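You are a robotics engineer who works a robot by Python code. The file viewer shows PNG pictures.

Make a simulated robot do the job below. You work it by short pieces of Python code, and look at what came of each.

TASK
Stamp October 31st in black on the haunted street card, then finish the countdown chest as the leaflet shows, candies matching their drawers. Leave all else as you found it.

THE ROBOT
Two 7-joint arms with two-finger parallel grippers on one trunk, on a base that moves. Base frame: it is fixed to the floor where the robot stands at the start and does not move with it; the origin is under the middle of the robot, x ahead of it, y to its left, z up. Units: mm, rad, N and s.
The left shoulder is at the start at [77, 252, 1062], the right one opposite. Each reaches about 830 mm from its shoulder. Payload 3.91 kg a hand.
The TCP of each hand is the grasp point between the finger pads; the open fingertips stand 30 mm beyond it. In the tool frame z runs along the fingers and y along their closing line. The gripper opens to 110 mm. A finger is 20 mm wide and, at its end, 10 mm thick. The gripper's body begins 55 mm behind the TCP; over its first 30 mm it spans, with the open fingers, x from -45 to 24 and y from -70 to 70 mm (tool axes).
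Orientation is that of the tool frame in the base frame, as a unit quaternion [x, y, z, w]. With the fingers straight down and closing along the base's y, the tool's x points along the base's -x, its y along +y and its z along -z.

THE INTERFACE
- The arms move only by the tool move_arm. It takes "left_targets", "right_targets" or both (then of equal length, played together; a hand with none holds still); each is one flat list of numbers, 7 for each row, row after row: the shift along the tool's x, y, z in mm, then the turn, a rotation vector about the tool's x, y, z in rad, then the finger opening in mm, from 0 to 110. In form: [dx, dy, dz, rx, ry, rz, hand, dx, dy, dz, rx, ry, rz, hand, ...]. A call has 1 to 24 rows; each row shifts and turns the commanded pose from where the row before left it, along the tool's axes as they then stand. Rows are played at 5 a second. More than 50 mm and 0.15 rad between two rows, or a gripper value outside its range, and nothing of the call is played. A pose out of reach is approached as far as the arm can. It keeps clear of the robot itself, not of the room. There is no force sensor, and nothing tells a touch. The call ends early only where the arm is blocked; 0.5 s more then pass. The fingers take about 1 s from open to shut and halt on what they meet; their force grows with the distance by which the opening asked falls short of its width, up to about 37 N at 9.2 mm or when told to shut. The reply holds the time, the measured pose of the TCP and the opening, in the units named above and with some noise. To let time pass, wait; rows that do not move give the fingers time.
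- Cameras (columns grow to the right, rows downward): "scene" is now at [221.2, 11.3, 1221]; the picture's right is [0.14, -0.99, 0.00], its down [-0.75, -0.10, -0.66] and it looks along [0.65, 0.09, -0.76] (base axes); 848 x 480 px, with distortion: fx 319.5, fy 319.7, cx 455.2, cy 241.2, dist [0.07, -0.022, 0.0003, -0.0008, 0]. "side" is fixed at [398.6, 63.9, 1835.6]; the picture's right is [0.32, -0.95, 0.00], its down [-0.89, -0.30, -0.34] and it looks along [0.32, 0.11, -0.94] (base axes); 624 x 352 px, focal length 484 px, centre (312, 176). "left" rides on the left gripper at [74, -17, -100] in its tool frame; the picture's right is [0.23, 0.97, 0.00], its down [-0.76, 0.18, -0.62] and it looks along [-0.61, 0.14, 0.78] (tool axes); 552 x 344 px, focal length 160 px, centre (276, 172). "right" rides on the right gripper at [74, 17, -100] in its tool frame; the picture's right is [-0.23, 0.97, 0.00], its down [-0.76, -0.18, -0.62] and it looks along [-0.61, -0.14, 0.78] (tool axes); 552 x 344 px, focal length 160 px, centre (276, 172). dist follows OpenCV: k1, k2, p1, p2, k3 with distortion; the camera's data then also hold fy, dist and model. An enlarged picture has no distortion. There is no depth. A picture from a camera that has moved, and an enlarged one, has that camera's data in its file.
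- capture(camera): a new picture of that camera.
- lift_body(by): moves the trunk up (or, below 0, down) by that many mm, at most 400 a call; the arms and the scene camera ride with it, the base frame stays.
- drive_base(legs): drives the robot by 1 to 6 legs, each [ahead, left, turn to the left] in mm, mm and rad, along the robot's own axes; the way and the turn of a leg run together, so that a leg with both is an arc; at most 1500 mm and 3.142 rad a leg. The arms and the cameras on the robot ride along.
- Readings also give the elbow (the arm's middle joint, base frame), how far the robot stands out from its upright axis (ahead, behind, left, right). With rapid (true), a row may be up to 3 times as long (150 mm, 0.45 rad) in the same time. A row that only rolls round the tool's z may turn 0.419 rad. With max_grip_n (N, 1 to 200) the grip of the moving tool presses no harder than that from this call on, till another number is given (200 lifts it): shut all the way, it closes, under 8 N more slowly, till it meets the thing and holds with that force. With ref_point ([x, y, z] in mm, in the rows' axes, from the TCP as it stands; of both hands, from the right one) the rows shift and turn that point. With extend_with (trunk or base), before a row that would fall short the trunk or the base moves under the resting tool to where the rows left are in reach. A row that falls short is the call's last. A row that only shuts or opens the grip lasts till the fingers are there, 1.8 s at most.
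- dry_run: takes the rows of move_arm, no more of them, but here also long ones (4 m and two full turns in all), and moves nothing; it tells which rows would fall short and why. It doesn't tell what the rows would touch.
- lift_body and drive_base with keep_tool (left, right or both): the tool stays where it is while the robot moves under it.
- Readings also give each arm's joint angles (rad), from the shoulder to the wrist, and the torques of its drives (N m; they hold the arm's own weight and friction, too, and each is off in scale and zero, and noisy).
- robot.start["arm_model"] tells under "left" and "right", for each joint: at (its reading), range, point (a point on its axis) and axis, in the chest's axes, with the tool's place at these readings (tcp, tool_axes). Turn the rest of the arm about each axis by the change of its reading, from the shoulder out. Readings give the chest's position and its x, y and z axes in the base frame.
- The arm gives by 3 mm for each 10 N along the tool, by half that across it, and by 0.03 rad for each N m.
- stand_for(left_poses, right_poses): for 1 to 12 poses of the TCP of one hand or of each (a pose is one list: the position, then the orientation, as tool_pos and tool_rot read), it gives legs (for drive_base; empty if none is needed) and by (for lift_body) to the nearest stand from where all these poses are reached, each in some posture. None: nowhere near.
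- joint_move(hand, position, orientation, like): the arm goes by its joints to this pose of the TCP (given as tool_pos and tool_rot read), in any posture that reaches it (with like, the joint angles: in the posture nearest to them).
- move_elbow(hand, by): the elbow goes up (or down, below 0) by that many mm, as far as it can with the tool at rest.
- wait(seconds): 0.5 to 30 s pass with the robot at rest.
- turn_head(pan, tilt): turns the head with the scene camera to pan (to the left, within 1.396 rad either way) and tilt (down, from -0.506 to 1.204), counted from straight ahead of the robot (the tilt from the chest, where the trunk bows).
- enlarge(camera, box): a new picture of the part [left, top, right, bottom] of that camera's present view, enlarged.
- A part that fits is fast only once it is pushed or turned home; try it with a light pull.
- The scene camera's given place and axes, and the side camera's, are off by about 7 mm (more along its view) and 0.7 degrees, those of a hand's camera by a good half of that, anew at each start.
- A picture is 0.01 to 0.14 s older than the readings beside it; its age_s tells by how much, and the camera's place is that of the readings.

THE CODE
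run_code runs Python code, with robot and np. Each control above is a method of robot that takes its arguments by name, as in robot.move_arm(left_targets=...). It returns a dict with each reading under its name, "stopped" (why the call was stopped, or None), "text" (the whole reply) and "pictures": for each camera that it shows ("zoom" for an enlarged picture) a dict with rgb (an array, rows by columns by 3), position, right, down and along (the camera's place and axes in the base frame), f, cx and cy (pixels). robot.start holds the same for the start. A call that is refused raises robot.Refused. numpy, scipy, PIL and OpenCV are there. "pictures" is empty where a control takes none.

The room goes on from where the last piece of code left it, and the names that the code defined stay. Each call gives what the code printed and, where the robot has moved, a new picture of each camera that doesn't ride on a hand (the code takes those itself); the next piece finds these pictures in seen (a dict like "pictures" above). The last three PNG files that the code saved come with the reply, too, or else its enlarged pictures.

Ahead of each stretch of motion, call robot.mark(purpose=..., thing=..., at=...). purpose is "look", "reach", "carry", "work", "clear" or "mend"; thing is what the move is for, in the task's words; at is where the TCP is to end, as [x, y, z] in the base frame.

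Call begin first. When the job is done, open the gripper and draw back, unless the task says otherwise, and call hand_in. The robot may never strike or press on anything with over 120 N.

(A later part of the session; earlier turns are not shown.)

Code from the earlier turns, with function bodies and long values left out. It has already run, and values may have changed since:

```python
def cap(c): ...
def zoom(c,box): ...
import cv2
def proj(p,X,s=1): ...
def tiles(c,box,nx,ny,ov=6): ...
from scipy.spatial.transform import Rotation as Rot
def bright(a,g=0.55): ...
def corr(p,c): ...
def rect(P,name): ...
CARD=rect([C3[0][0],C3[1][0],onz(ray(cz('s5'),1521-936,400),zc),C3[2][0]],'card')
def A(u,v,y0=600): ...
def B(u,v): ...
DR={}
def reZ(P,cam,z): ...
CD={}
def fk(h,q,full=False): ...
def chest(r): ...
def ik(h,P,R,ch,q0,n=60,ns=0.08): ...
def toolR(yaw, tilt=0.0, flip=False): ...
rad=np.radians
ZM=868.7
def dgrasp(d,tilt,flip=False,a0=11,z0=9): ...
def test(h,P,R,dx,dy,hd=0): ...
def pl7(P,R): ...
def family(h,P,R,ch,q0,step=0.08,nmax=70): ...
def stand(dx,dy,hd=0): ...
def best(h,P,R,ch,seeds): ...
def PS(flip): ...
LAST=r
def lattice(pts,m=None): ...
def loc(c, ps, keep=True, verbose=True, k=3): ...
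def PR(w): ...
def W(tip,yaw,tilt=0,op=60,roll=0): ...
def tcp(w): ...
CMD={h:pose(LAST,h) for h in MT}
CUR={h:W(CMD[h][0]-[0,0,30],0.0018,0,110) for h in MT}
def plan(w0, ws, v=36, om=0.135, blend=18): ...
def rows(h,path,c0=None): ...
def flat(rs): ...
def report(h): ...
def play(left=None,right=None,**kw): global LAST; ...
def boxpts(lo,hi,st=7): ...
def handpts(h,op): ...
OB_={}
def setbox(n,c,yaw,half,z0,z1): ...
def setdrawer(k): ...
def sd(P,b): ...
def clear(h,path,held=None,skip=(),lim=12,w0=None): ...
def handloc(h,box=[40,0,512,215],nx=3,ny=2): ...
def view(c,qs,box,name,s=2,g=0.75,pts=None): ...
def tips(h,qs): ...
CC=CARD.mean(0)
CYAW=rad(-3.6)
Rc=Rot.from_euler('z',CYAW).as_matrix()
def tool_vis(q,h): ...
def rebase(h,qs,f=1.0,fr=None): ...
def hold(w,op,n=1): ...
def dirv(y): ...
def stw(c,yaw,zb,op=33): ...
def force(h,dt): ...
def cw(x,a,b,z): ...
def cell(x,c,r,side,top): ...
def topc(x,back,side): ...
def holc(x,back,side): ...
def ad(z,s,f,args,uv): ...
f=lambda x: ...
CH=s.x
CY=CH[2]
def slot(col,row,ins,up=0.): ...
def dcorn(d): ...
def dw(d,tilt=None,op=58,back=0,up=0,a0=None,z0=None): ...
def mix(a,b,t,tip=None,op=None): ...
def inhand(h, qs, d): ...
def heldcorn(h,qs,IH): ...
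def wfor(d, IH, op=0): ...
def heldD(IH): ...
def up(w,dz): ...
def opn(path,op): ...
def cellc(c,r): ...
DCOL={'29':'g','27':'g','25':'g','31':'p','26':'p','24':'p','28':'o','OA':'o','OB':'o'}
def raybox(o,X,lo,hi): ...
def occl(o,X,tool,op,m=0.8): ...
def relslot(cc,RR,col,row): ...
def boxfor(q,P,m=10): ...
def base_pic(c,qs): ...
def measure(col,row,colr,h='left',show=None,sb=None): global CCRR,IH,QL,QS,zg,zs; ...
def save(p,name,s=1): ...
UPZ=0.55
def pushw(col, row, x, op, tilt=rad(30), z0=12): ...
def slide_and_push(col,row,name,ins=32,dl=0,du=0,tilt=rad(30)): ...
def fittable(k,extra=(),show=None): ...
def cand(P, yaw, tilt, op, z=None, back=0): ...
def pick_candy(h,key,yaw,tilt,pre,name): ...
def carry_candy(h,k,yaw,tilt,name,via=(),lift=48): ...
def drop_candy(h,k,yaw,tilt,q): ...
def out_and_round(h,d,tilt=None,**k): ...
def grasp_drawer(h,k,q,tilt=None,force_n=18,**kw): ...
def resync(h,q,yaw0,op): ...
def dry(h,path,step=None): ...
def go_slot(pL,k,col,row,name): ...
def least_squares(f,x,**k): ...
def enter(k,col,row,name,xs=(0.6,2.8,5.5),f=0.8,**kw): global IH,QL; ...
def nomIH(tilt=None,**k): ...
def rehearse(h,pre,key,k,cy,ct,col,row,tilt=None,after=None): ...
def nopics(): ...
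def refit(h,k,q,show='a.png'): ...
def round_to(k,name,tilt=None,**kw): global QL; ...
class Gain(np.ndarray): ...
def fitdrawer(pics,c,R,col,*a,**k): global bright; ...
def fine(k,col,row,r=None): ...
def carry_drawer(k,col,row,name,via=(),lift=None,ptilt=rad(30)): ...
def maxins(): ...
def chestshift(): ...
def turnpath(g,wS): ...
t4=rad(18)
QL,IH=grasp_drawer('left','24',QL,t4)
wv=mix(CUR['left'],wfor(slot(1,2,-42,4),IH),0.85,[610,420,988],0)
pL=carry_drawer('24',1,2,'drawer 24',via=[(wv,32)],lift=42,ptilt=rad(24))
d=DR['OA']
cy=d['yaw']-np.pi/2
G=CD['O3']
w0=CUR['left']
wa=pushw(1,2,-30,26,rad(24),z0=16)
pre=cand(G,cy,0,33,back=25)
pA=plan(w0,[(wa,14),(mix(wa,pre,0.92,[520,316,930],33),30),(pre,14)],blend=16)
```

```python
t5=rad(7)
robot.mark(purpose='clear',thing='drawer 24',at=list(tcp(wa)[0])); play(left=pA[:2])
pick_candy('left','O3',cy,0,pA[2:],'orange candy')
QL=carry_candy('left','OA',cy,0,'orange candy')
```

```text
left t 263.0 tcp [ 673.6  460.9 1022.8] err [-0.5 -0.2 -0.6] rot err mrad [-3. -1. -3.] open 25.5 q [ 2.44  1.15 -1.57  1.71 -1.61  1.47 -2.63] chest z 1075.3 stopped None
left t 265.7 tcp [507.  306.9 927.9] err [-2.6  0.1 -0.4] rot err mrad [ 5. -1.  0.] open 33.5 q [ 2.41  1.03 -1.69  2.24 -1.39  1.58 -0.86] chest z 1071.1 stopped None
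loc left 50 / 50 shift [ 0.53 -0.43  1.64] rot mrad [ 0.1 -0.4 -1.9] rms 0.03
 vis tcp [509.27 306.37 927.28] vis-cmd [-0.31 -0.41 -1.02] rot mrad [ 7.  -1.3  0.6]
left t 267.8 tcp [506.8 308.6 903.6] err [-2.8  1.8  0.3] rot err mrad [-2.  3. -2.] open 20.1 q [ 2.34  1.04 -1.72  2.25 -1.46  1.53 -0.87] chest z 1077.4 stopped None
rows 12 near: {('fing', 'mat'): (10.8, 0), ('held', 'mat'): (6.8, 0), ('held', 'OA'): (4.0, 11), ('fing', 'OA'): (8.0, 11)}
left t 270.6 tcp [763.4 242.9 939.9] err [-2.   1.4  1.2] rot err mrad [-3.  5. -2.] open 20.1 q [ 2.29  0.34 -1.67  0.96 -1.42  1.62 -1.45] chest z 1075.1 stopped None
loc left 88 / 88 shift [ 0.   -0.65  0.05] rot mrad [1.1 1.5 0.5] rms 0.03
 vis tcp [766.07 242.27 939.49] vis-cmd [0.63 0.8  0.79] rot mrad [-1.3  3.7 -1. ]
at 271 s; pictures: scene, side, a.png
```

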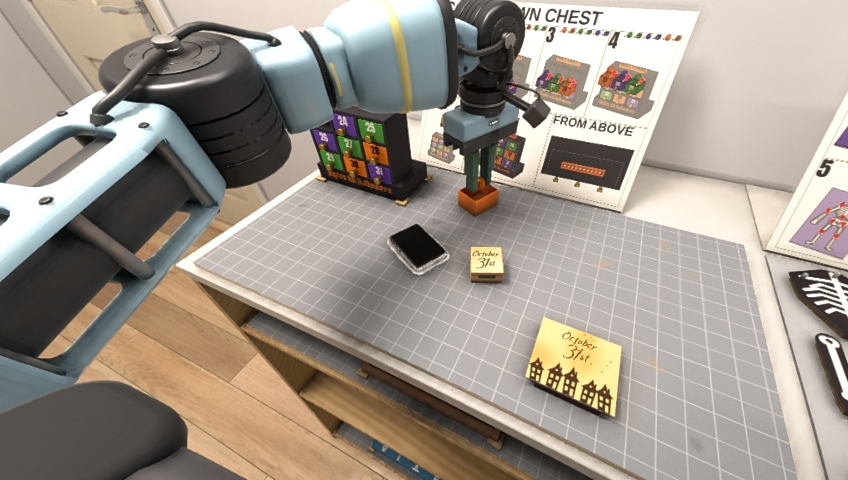

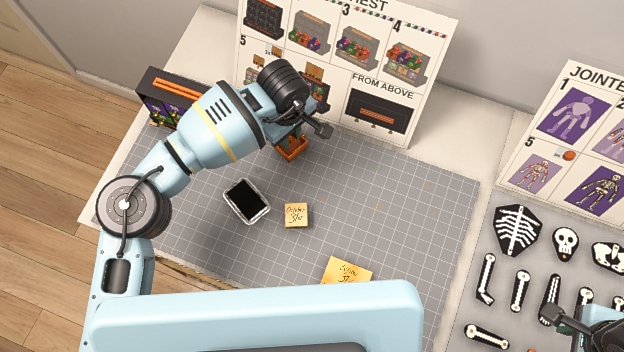

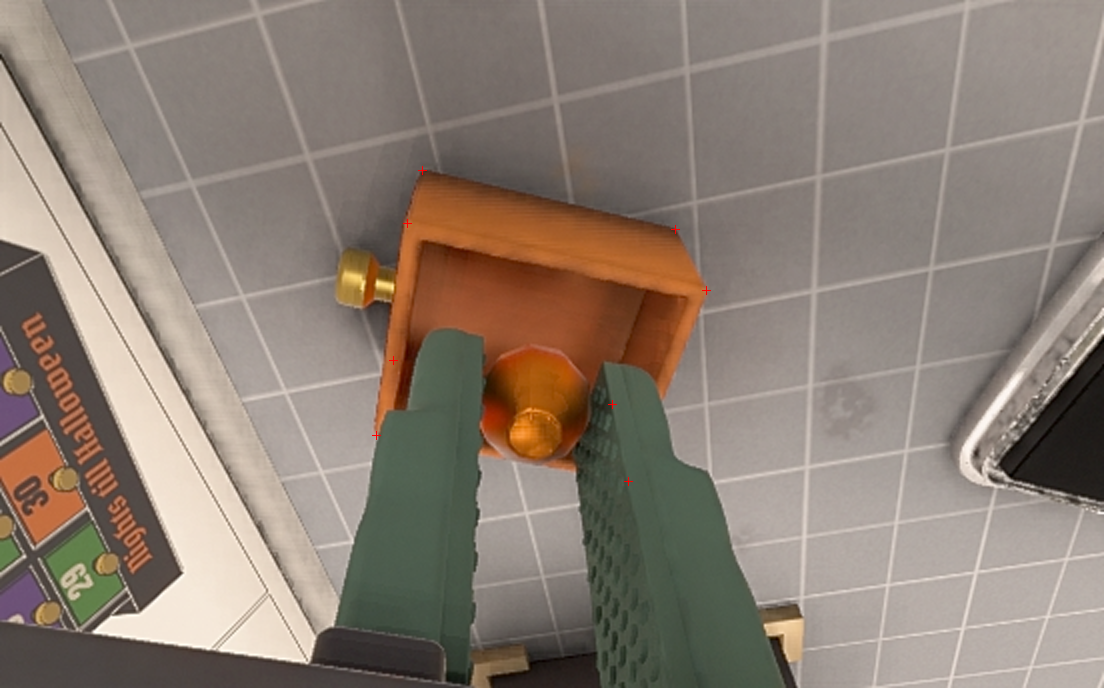

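```python
drop_candy('left','OA',cy,0,QL)
round_to('OA','drawer 23',t5,a0=9.5,z0=7)
```

```text
left t 271.8 tcp [763.3 242.3 911.7] err [-2.1  0.8  0.5] rot err mrad [-1.  2. -2.] open 23.2 q [ 2.25  0.35 -1.68  0.99 -1.44  1.57 -1.43] chest z 1075.1 stopped None
rows 12 near: {('fing', 'OA'): (5.9, 0)}
every row is in reach
left t 275.3 tcp [785.2 228.2 930.6] err [-1.9 -1.6  1.3] rot err mrad [-6. -1.  2.] open 58.3 q [ 2.25  0.07 -1.74  0.46 -1.38  1.72 -0.11] chest z 1078.0 stopped None
loc left 96 / 96 shift [ 1.05  0.34 -0.25] rot mrad [-0.1 -0.9 -2.9] rms 0.037
 vis tcp [787.45 228.74 929.14] vis-cmd [ 0.35 -1.09 -0.15] rot mrad [-3.3 -0.4  0.1]
fit n 126 [126] med 0.06 shift [-0.62 -0.03  0.06] rot deg [ 0.01 -0.02  0.41]
OA [766.01 241.2 ] 152.14308178510453
at 275 s; pictures: scene, side, a.png
```

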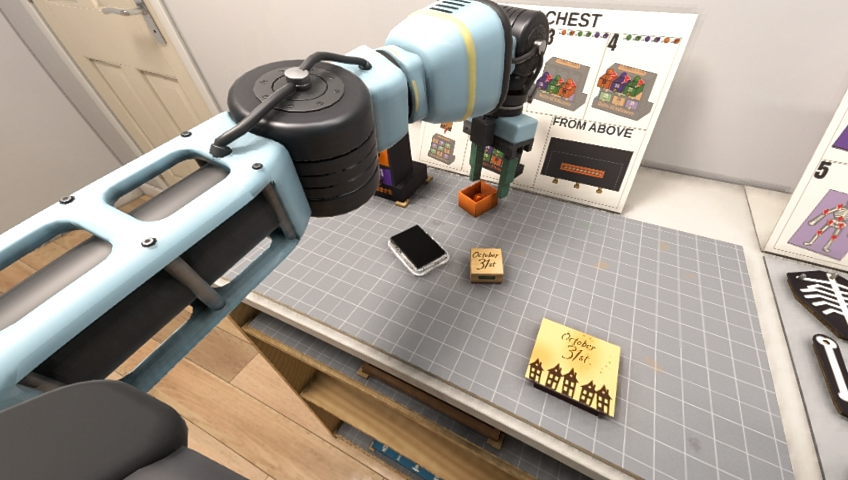

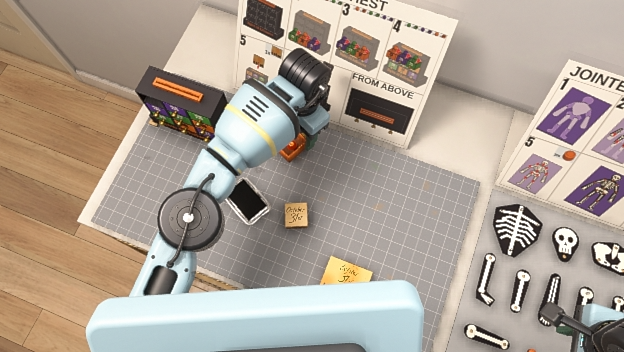

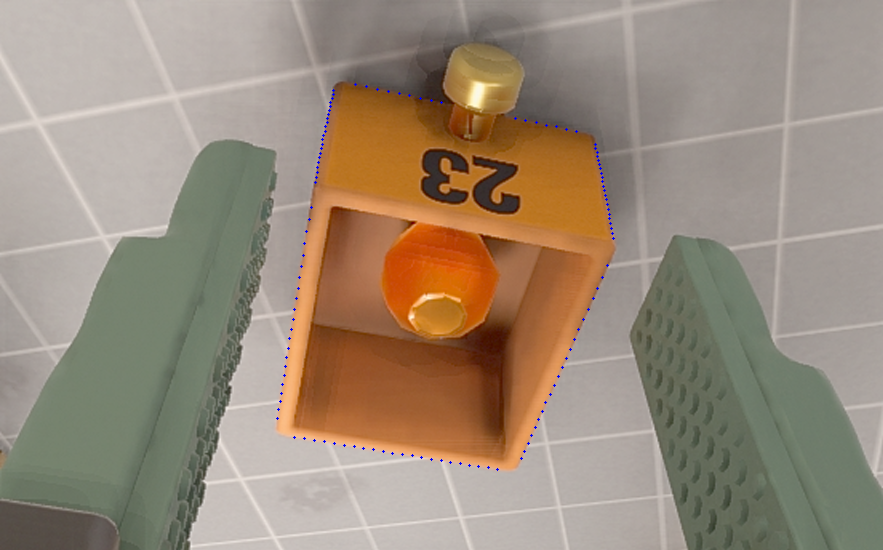

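```python
QL,IH=grasp_drawer('left','OA',QL,t5,a0=9.5,z0=7)
w0=CUR['left']; wA=wfor(slot(0,2,-42,4),IH)
via=[(mix(w0,wA,0.4,[680,290,955],0),28),(mix(w0,wA,0.85,[622,440,992],0),28)]
pL=carry_drawer('OA',0,2,'drawer 23',via=via,lift=32,ptilt=rad(20))
go_slot(pL,'OA',0,2,'drawer 23')
```

```text
left t 277.4 tcp [781.1 231.7 906. ] err [-4.1  0.6  0.5] rot err mrad [-1. -0.  3.] open 45.3 q [ 2.22  0.12 -1.74  0.56 -1.39  1.68 -0.06] chest z 1078.0 stopped None
loc left 72 / 72 shift [ 0.75 -1.81 -0.67] rot mrad [-0.8 -0.6  0. ] rms 0.029
 vis tcp [784.02 230.97 905.5 ] vis-cmd [-1.14 -0.11  0.03] rot mrad [-2.1  1.4  0.6]
rows 25 near: {('fing', 'mat'): (11.7, 0), ('held', 'mat'): (5.9, 0), ('held', 'chest'): (8.0, 24)}
every row is in reach
left t 283.3 tcp [ 667.   517.6 1018.3] err [-3.3  1.9 -0.3] rot err mrad [-0. -4. -0.] open 45.3 q [ 2.44  1.07 -1.6   1.4  -1.5   1.72 -2.87] chest z 1076.1 stopped None
loc left 90 / 90 shift [1.81 0.22 1.12] rot mrad [ 0.2  0.4 -1.7] rms 0.043
 vis tcp [ 669.83  517.47 1016.77] vis-cmd [-0.47  1.78 -1.84] rot mrad [-0.9 -5.   0.8]
fit n 207 [114, 93] med 0.09 shift [ 0.29 -0.28  0.01] rot deg [-0.3  -0.35 -0.66]
rear (in,left,up) [-7.61  1.17 -0.87] front [-62.6    1.76  -1.48] roll,pitch,yaw deg [-0.33 -0.63 -0.62]
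left t 284.0 tcp [ 673.6  514.4 1020.1] err [-2.2 -0.8  1.4] rot err mrad [-2.  4. -2.] open 45.3 q [ 2.44  1.04 -1.6   1.36 -1.5   1.73 -2.87] chest z 1076.1 stopped None
loc left 87 / 87 shift [ 0.76 -0.4   0.47] rot mrad [ 0.6 -0.   1.1] rms 0.043
 vis tcp [ 675.05  514.07 1019.31] vis-cmd [-0.76 -1.13  0.58] rot mrad [-2.6  0.4 -2.8]
fit n 205 [113, 92] med 0.06 shift [ 0.13  0.05 -0.14] rot deg [-0.02 -0.03 -0.13]
rear (in,left,up) [-2.47 -1.41  0.99] front [-57.47  -1.13   0.98] roll,pitch,yaw deg [-0.17 -0.01 -0.29]
at 284 s; pictures: scene, side, a.png
```

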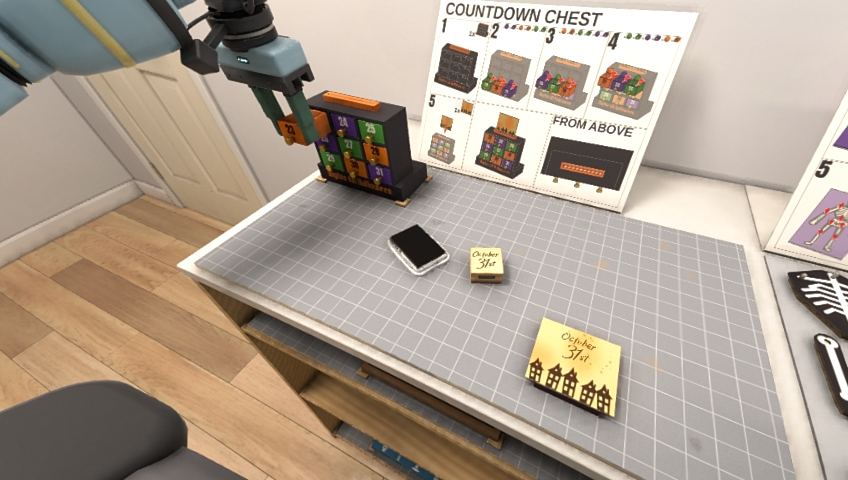

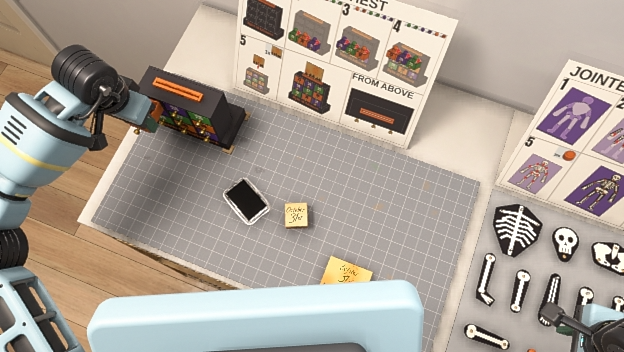

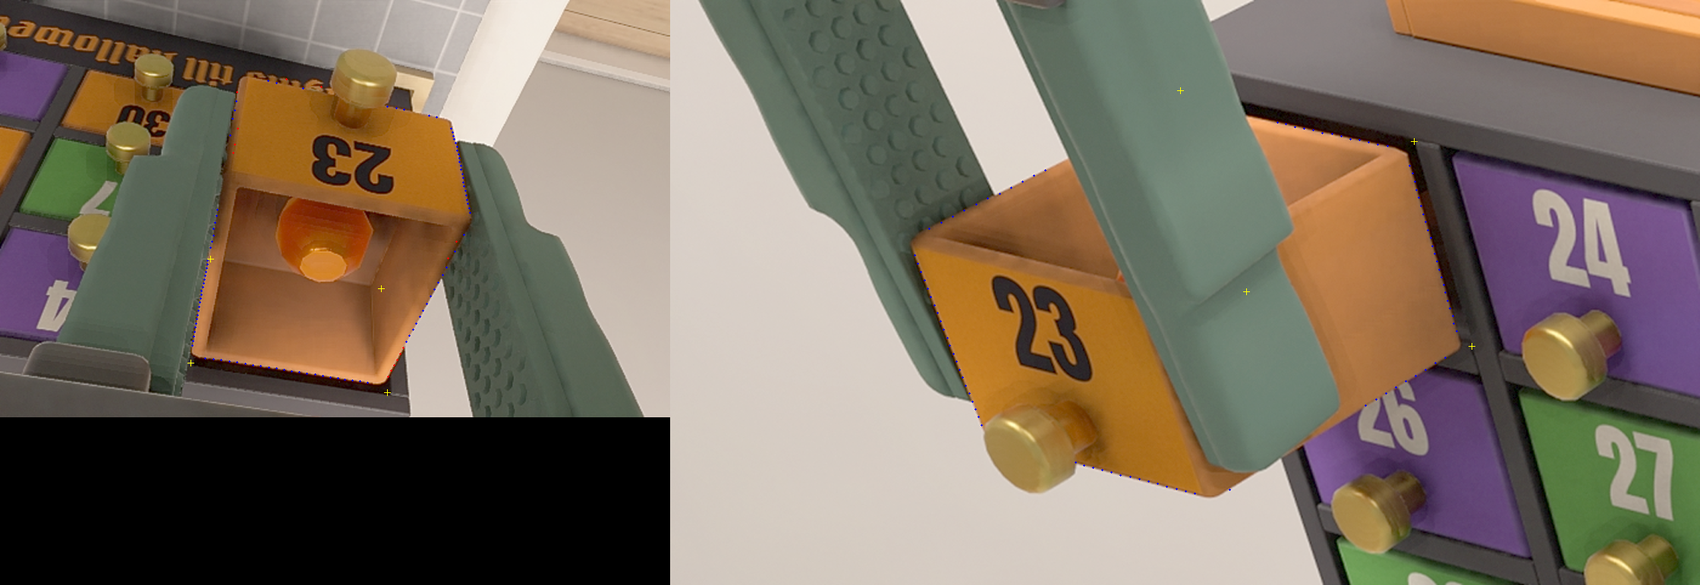

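```python
rebase('left',QL,0.6,0.4); play(left=[wfor(slot(0,2,-1.6,UPZ),IH)]); measure(0,2,'o',show='a.png')
def fine(k,col,row,r=None):
    r=relslot(*CCRR,col,row) if r is None else r
    for x in (-1.3,-1.0):
        if abs(r[1])<0.7 and abs(r[2]-UPZ)<0.5: return True
        rebase('left',QL,0.55,0.4); play(left=[wfor(slot(col,row,x,UPZ),IH)]); r=measure(col,row,DCOL[k],show='a.png')
    return abs(r[1])<0.7 and abs(r[2]-UPZ)<0.55
print(maxins())
if fine('OA',0,2): print(enter('OA',0,2,'drawer 23',f=0.5,ins=maxins(),tilt=rad(20)))
```

```text
left t 284.6 tcp [ 674.4  512.7 1018.2] err [-1.6 -2.4 -0.7] rot err mrad [-3.  2.  6.] open 45.3 q [ 2.44  1.04 -1.6   1.36 -1.5   1.73 -2.86] chest z 1076.1 stopped None
loc left 85 / 85 shift [ 1.27 -0.15  0.02] rot mrad [-0.8  0.7  0.4] rms 0.041
 vis tcp [ 676.33  514.32 1018.96] vis-cmd [ 0.35 -0.75  0.09] rot mrad [-2.5 -0.   4.6]
fit n 205 [112, 93] med 0.05 shift [-0.1  -0.03  0.07] rot deg [-0.01  0.02  0.06]
rear (in,left,up) [-1.3  -0.6   0.71] front [-56.3   -0.91   0.72] roll,pitch,yaw deg [-0.16  0.01  0.33]
32.187159666316624
rear (in,left,up) [-1.3  -0.6   0.71] front [-56.3   -0.91   0.72] roll,pitch,yaw deg [-0.16  0.01  0.33]
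left t 285.6 tcp [ 681.   516.2 1020.2] err [-2.2  1.5  1.4] rot err mrad [-3.  2.  7.] open 45.3 q [ 2.44  1.01 -1.6   1.32 -1.5   1.72 -2.88] chest z 1076.1 stopped None
loc left 82 / 82 shift [ 0.61 -1.07 -0.5 ] rot mrad [ 0.9  2.1 -0.8] rms 0.042
 vis tcp [ 683.49  514.65 1018.75] vis-cmd [ 0.33 -0.02 -0.04] rot mrad [-2.8  0.4  5.4]
fit n 153 [96, 57] med 0.07 shift [-0.16 -0.01 -0.08] rot deg [-0.05  0.25  0.09]
rear (in,left,up) [5.65 0.19 0.3 ] front [-49.34  -0.19   0.55] roll,pitch,yaw deg [-0.21  0.27  0.39]
left t 287.0 tcp [ 709.2  513.6 1019.2] err [-0.6  0.6  0.5] rot err mrad [ 5.  4. -2.] open 45.3 q [ 2.43  0.92 -1.62  1.18 -1.51  1.71 -2.94] chest z 1078.4 stopped None
left t 287.5 tcp [ 709.3  513.5 1019.3] err [-0.5  0.5  0.6] rot err mrad [ 5.  4. -2.] open 55.5 q [ 2.43  0.92 -1.62  1.18 -1.51  1.71 -2.94] chest z 1078.4 stopped None
left t 291.3 tcp [ 704.2  512.8 1022.2] err [-3.7 -0.6  0.7] rot err mrad [-1.  1. -3.] open 20.3 q [ 2.42  1.08 -1.56  1.42 -1.57  1.52 -2.86] chest z 1071.8 stopped None
loc left 49 / 49 shift [ 0.75  0.36 -0.7 ] rot mrad [-0.8 -0.9  0.6] rms 0.034
 vis tcp [ 706.46  512.55 1021.69] vis-cmd [-1.41 -0.82  0.24] rot mrad [ 0.5 -0.1 -3.7]
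True
at 291 s; pictures: scene, side, a.png, b.png
```

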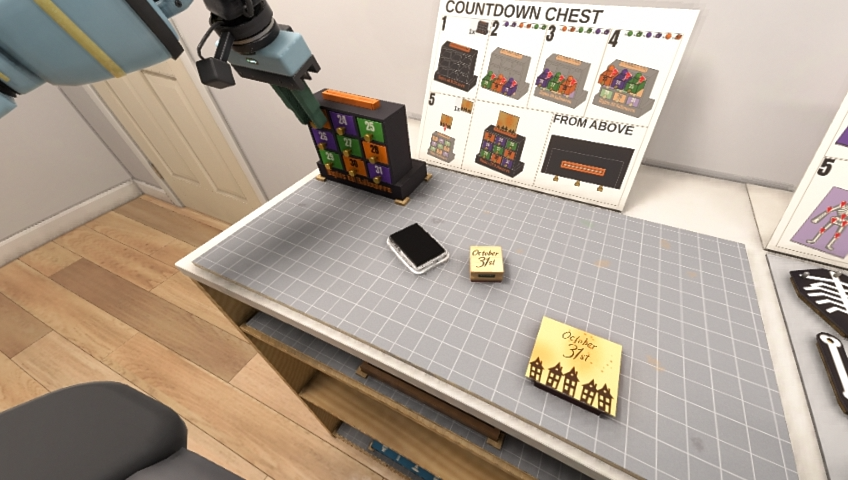

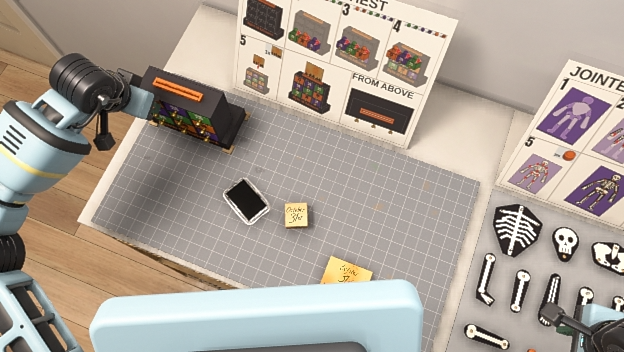

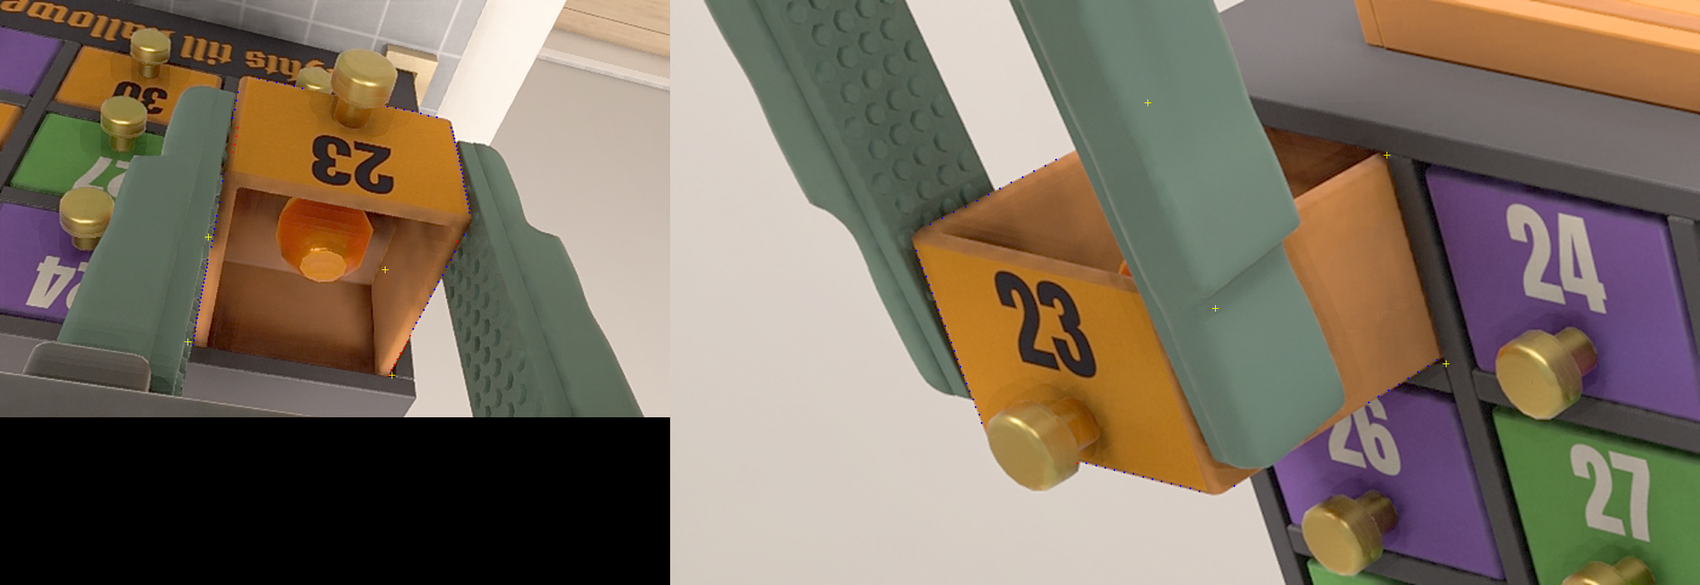

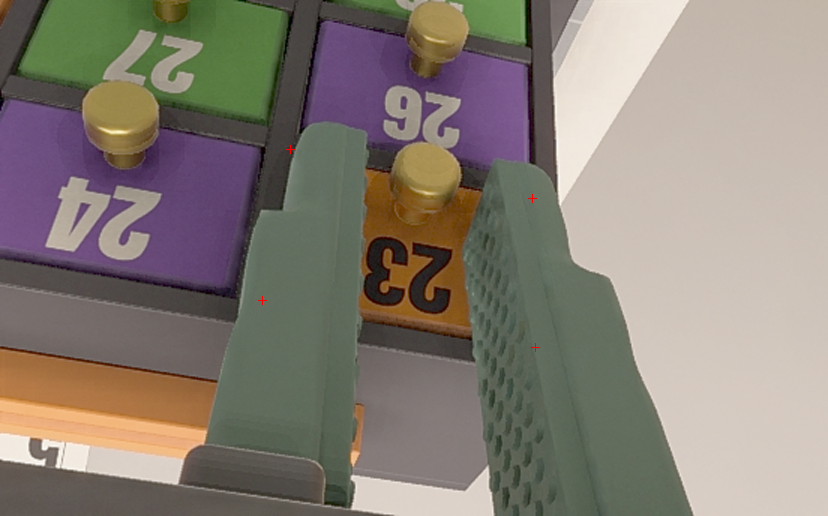

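```python
QS=loc('scene',tiles('scene',[380,180,760,420],2,2))
z2=view('scene',QS,[505,305,655,425],'b.png',1.8,0.8,pts=list(CARD))
def cardIH(t1,a=14,dz=-8.5):
    w=W(CC+Rc@[a,0,dz],CYAW,t1,100); p,R=tcp(w); return w,(R.T@(CC-p),R.T@Rc)
Rup=Rot.from_euler('z',CY).as_matrix()@np.array([[0,0,-1],[0,1,0],[1,0,0.]])   # card x up, face toward the robot
def cardw(IHc,zb,da=0,db=0,op=0):
    c=cw(CH,30.1+da,0.3+db,zb+40); R=Rup@IHc[1].T; p=c-R@IHc[0]
    v=least_squares(lambda v:Rot.from_matrix(PR(np.r_[0,0,0,v,0])[1]@R.T).as_rotvec(),[CY,1.2,0]).x
    return np.r_[p+30*R[:,2],v,op]
w0=CUR['left']; wa=pushw(0,2,-32,30,rad(20),z0=16)
for t in (-10,-20,-30):
    g,IHc=cardIH(rad(t)); e=cardw(IHc,1045); print(t,e)
    try: dry('left',[wa,mix(wa,g,0.5),up(g,40),g,up(g,50),mix(up(g,50),e,0.5,[600,260,1060]),e,cardw(IHc,1018),mix(e,e,0,e[:3]+[-70,0,0])],step=1)
    except RuntimeError: pass
    print(best('left',*tcp(cardw(IHc,1020)),chest(LAST),[LAST['left_joint angles']]))
```

```text
loc scene 265 / 265 shift [ 0.41 -0.56 -0.41] rot mrad [-0.2 -0.3  0.1] rms 0.034
-10 [ 761.21  457.98 1099.     -0.06    1.4     0.      0.  ]
every row is in reach
(np.float64(0.31113037014372935), array([ 1.88,  1.32, -1.12,  1.98, -2.55,  0.7 , -2.15]))
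-20 [ 761.21  457.98 1099.     -0.06    1.22   -0.      0.  ]
every row is in reach
(np.float64(0.5983073406751305), array([ 2.1 ,  1.29, -1.26,  1.91, -2.25,  0.83, -2.35]))
-30 [ 761.21  457.98 1099.     -0.06    1.05    0.      0.  ]
every row is in reach
(np.float64(0.4921048997711206), array([ 2.2 ,  1.22, -1.27,  1.82, -2.03,  1.02, -2.51]))
at 291 s; pictures: scene, side, b.png
```

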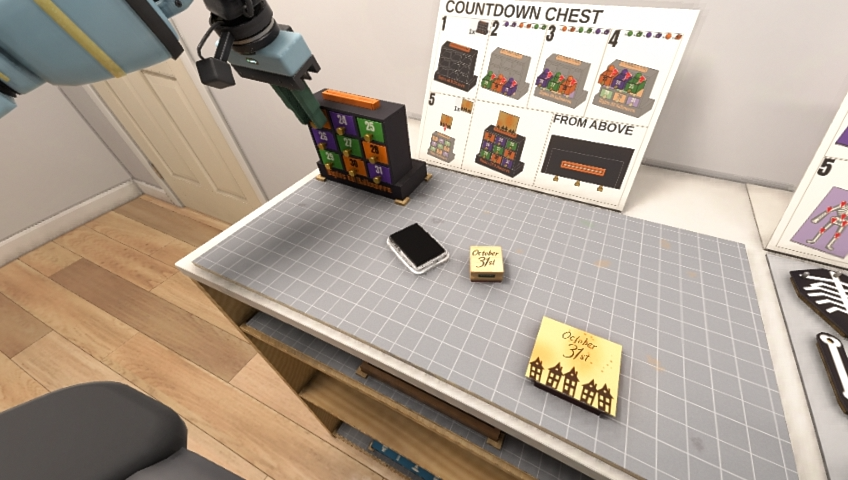

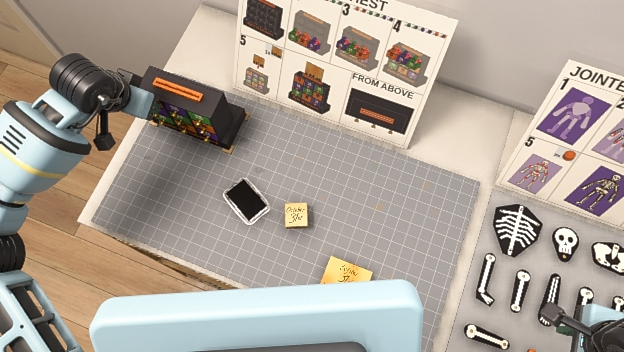

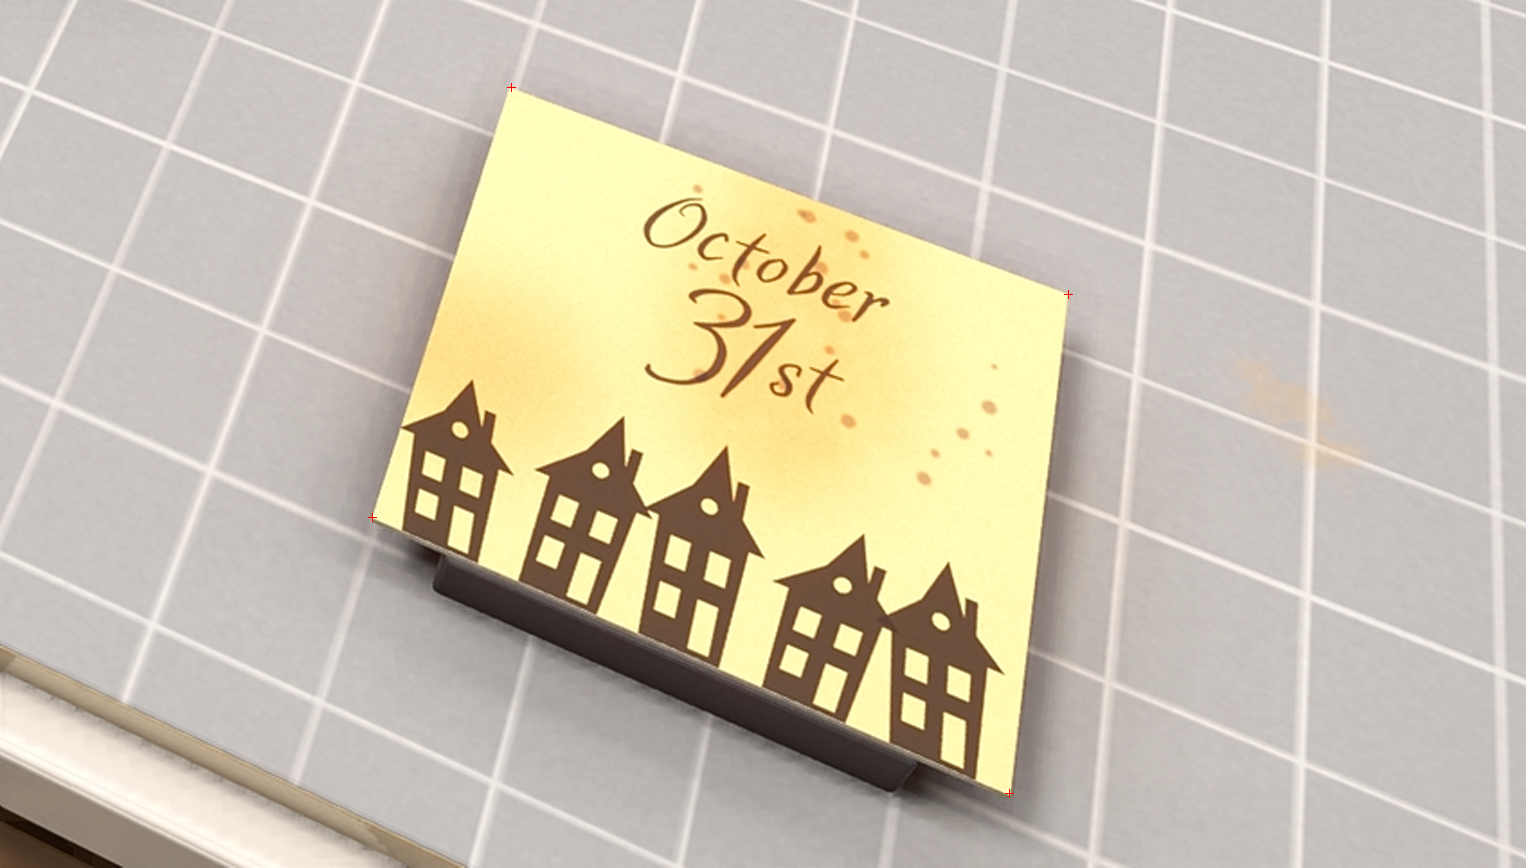

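```python
t6=rad(-20); g,IHc=cardIH(t6,5,-7.0)
pre=g.copy(); pre[:3]-=toolR(CYAW,t6)[:,2]*26
pA=plan(w0,[(wa,14),(mix(wa,pre,0.2,[650,420,985],50),30),(mix(wa,pre,0.95,[545,62,930],100),36),(pre,14)],blend=22)
clear('left',pA+[g]); dry('left',pA+[g])
robot.mark(purpose='clear',thing='drawer 23',at=list(tcp(wa)[0])); play(left=pA[:2])
robot.mark(purpose='reach',thing='haunted street card',at=list(tcp(g)[0])); play(left=pA[2:])
QL=handloc('left'); z1=view('left',QL,[120,40,440,240],'a.png',2,pts=list(CARD)); chestshift()
z=corr(zoom('side',[125,60,245,150]),'side'); save(bright(z['rgb'],0.6),'b.png',2)
```

```text
rows 20 near: {('fing', 'chest'): (3.3, 0), ('fing', 'OAk'): (4.6, 0), ('fing', 'card'): (6.0, 19), ('fing', 'mat'): (2.8, 19)}
every row is in reach
left t 292.0 tcp [ 675.2  513.  1024.9] err [-4.7 -0.2  0.4] rot err mrad [ 3. -2. -3.] open 28.0 q [ 2.43  1.16 -1.54  1.55 -1.57  1.54 -2.81] chest z 1071.8 stopped None
left t 296.1 tcp [543.2  47.2 927.5] err [-3.9  2.3 -0. ] rot err mrad [ 5.  7. -5.] open 100.3 q [ 2.27  0.15 -1.62  1.49 -1.09  1.66 -1.86] chest z 1073.4 stopped None
loc left 87 / 87 shift [-0.18 -2.35  1.  ] rot mrad [ 1.3  0.  -1.7] rms 0.032
 vis tcp [544.85  46.87 926.95] vis-cmd [-2.21  1.94 -0.56] rot mrad [ 4.   4.9 -2.7]
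[[ 0.11 -0.04  1.  ]
 [ 0.11 -0.04  1.  ]
 [ 0.08 -0.05  1.  ]
 [ 0.04 -0.07  1.  ]]
at 296 s; pictures: scene, side, a.png, b.png
```

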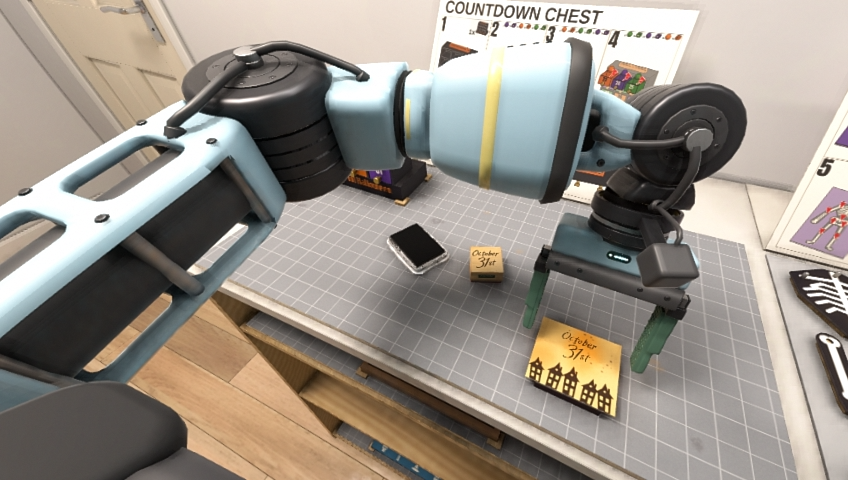

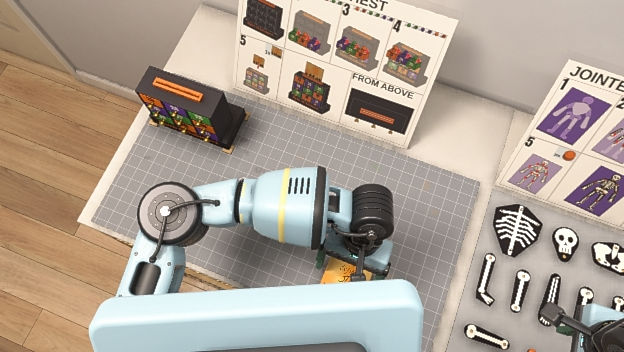

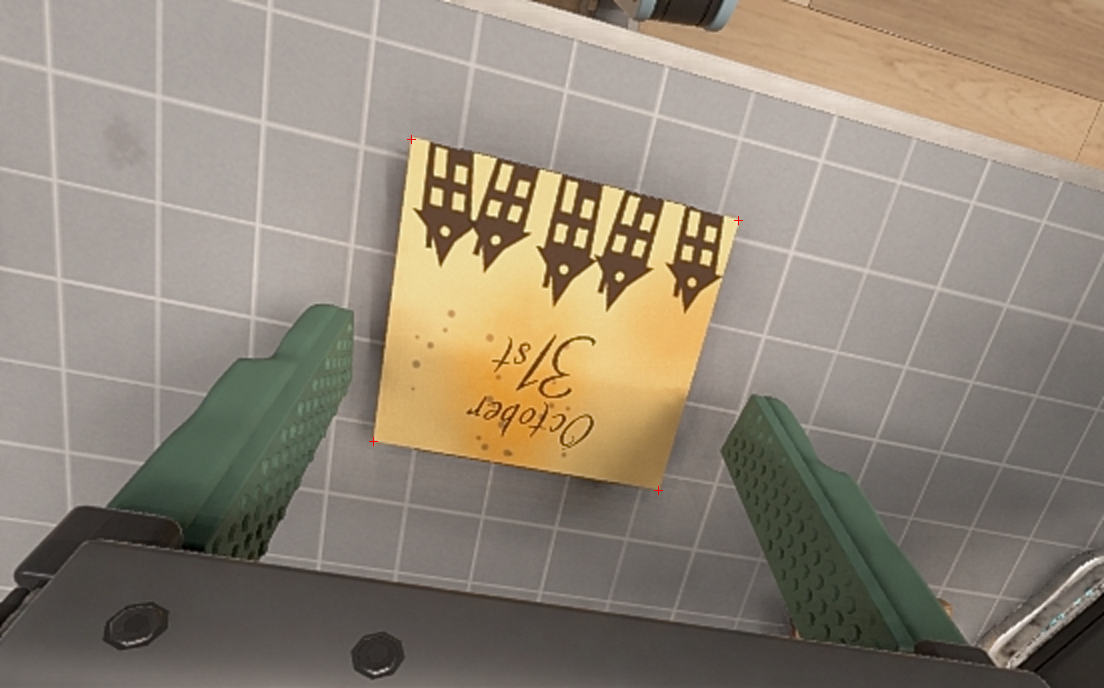

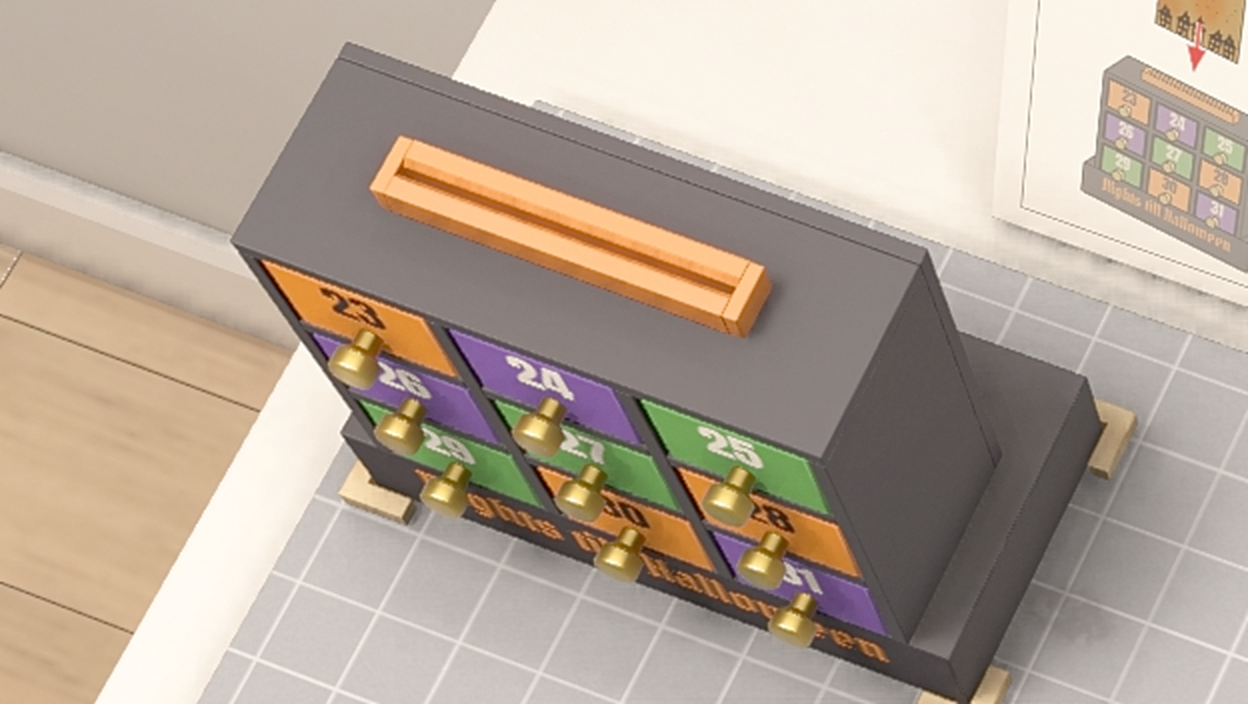

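```python
rebase('left',QL,0.75,0.5)
play(left=plan(CUR['left'],[(g,8)])+hold(g,0),max_grip_n=10)
QL=handloc('left'); p,R=tool_vis(QL[0],'left')
z1=view('left',QL,[140,30,420,230],'a.png',2.5,pts=list(CARD))
```

```text
left t 298.3 tcp [534.5  45.2 904.1] err [-3.7 -0.3  1. ] rot err mrad [-1.  3. -2.] open 87.6 q [ 2.23  0.16 -1.64  1.54 -1.13  1.62 -1.84] chest z 1073.4 stopped None
loc left 66 / 66 shift [ 0.29 -0.14  0.15] rot mrad [ 0.2  0.2 -1.2] rms 0.035
 vis tcp [536.98  45.16 904.23] vis-cmd [-1.21 -0.33  1.15] rot mrad [-1.2  1.8 -2.7]
at 298 s; pictures: scene, side, a.png
```

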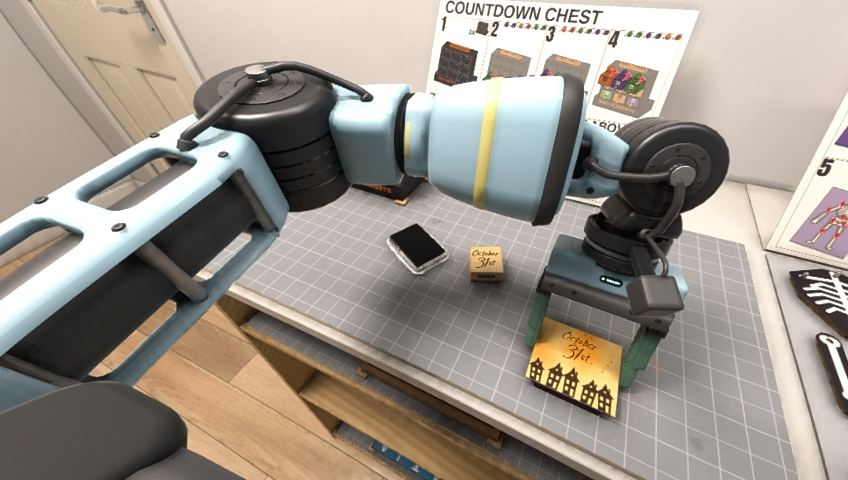

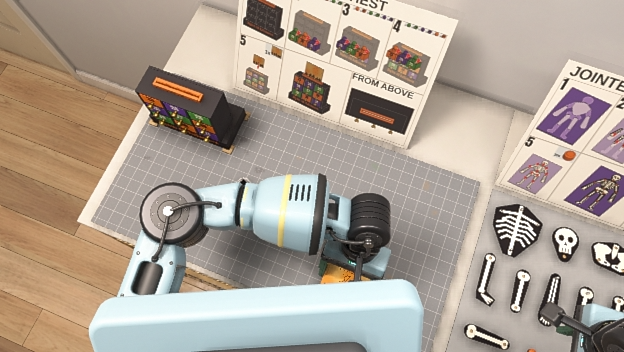

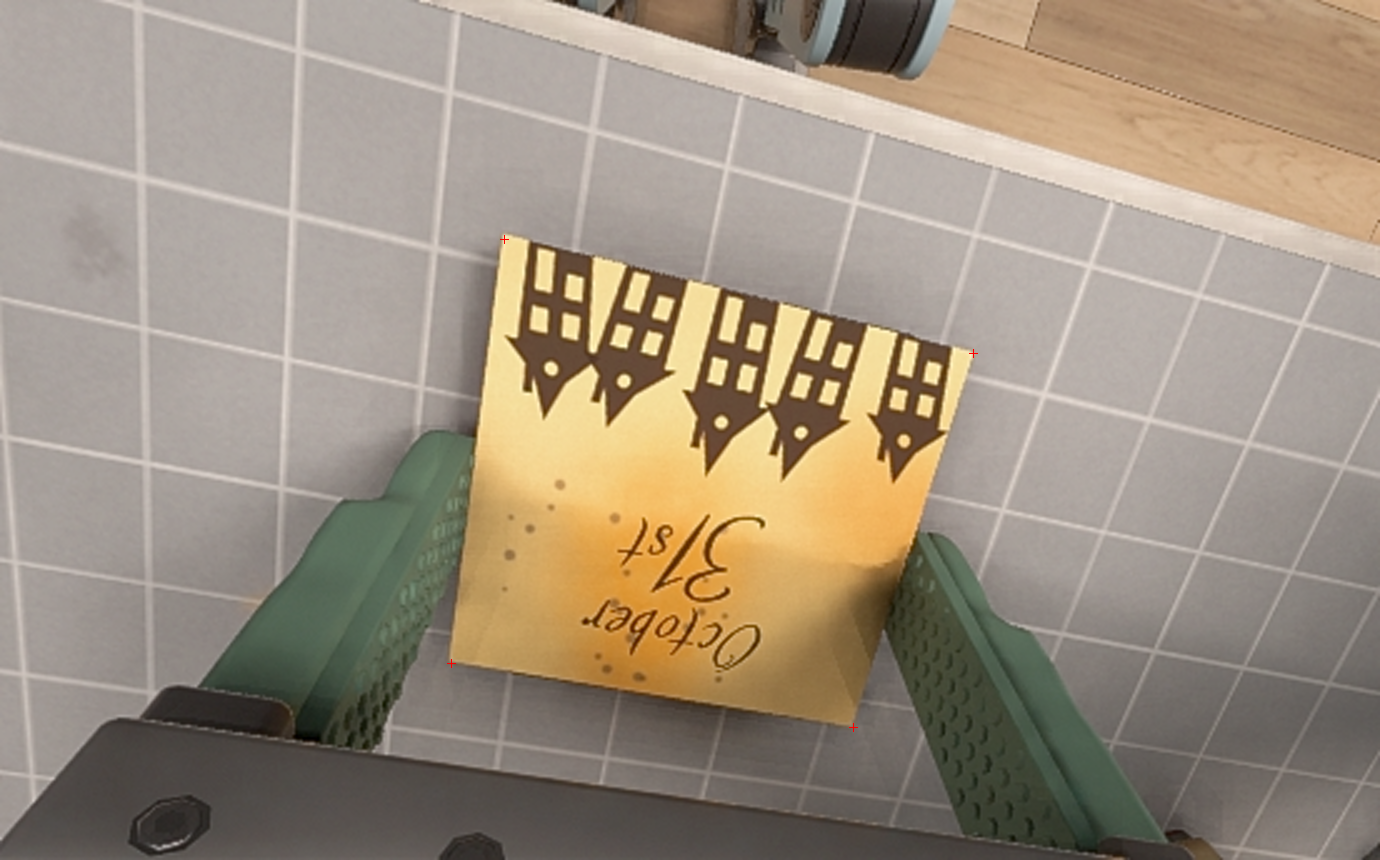

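```python
tc=R.T@(CC-[0,0,0.4]-p); tc[1]=0; IHc=(tc,R.T@Rc)
heldK=boxpts([-40,-44,-0.5],[40,44,0.5])@IHc[1].T+IHc[0]; OB_.pop('card',None); setbox('block',CC,CYAW,[41,33],ZM,881)
w0=CUR['left']; e1=cardw(IHc,1052,-45); e2=cardw(IHc,1047); e3=cardw(IHc,1035)
pL=plan(w0,[(up(w0,12),8),(up(w0,45),18),(mix(w0,e1,0.7,[630,310,1060],0),32),(e1,28),(e2,14),(e3,8)],blend=18)
clear('left',opn(pL,88),heldK,w0=opn([w0],88)[0],lim=20); dry('left',pL+[cardw(IHc,1016)])
robot.mark(purpose='carry',thing='haunted street card',at=list(tcp(cardw(IHc,1019.3))[0]))
play(left=pL)
QS=loc('scene',tiles('scene',[300,200,760,420],2,2)); bS=base_pic('scene',QS)
def cardcorn(p,R,IHc): return [p+R@(IHc[0]+IHc[1]@[a,b,0]) for a in (-40,40) for b in (44,-44)]
slotc=[cw(CH,a,b,1029.3) for a in (27.3,33.0) for b in (46.4,-45.6)]
pts=cardcorn(*CMD['left'],IHc)+slotc
zs=view('scene',QS,[290,40,432,125],'a.png',2,0.7,pts=pts)
zd=corr(zoom('side',[120,50,224,109]),'side'); im=cv2.resize(bright(zd['rgb'],0.7),None,fx=2.5,fy=2.5,interpolation=cv2.INTER_CUBIC)
for P in pts: cv2.drawMarker(im,tuple(proj(zd,P,2.5).round().astype(int)),(255,0,0),cv2.MARKER_CROSS,9,1)
save(im,'b.png')
QL=[corr(cap('left'),'left')]; zh=view('left',QL,[170,40,400,184],'c.png',2.8,0.7,pts=pts)
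```

```text
rows 23 near: {('fing', 'block'): (11.0, 0), ('fing', 'mat'): (5.5, 0), ('held', 'block'): (1.4, 0), ('held', 'mat'): (13.7, 0), ('held', 'holder'): (4.0, 22), ('held', 'chest'): (15.0, 22)}
every row is in reach
left t 303.4 tcp [ 727.1  458.8 1090.9] err [-2.9 -1.1  1.8] rot err mrad [ 0. -1. -1.] open 87.6 q [ 2.38  1.31 -1.58  1.93 -2.24  0.79 -2.29] chest z 1074.4 stopped None
loc scene 300 / 300 shift [ 0.35 -0.61 -0.36] rot mrad [-0.2 -0.2  0.2] rms 0.036
at 303 s; pictures: scene, side, a.png, b.png, c.png
```

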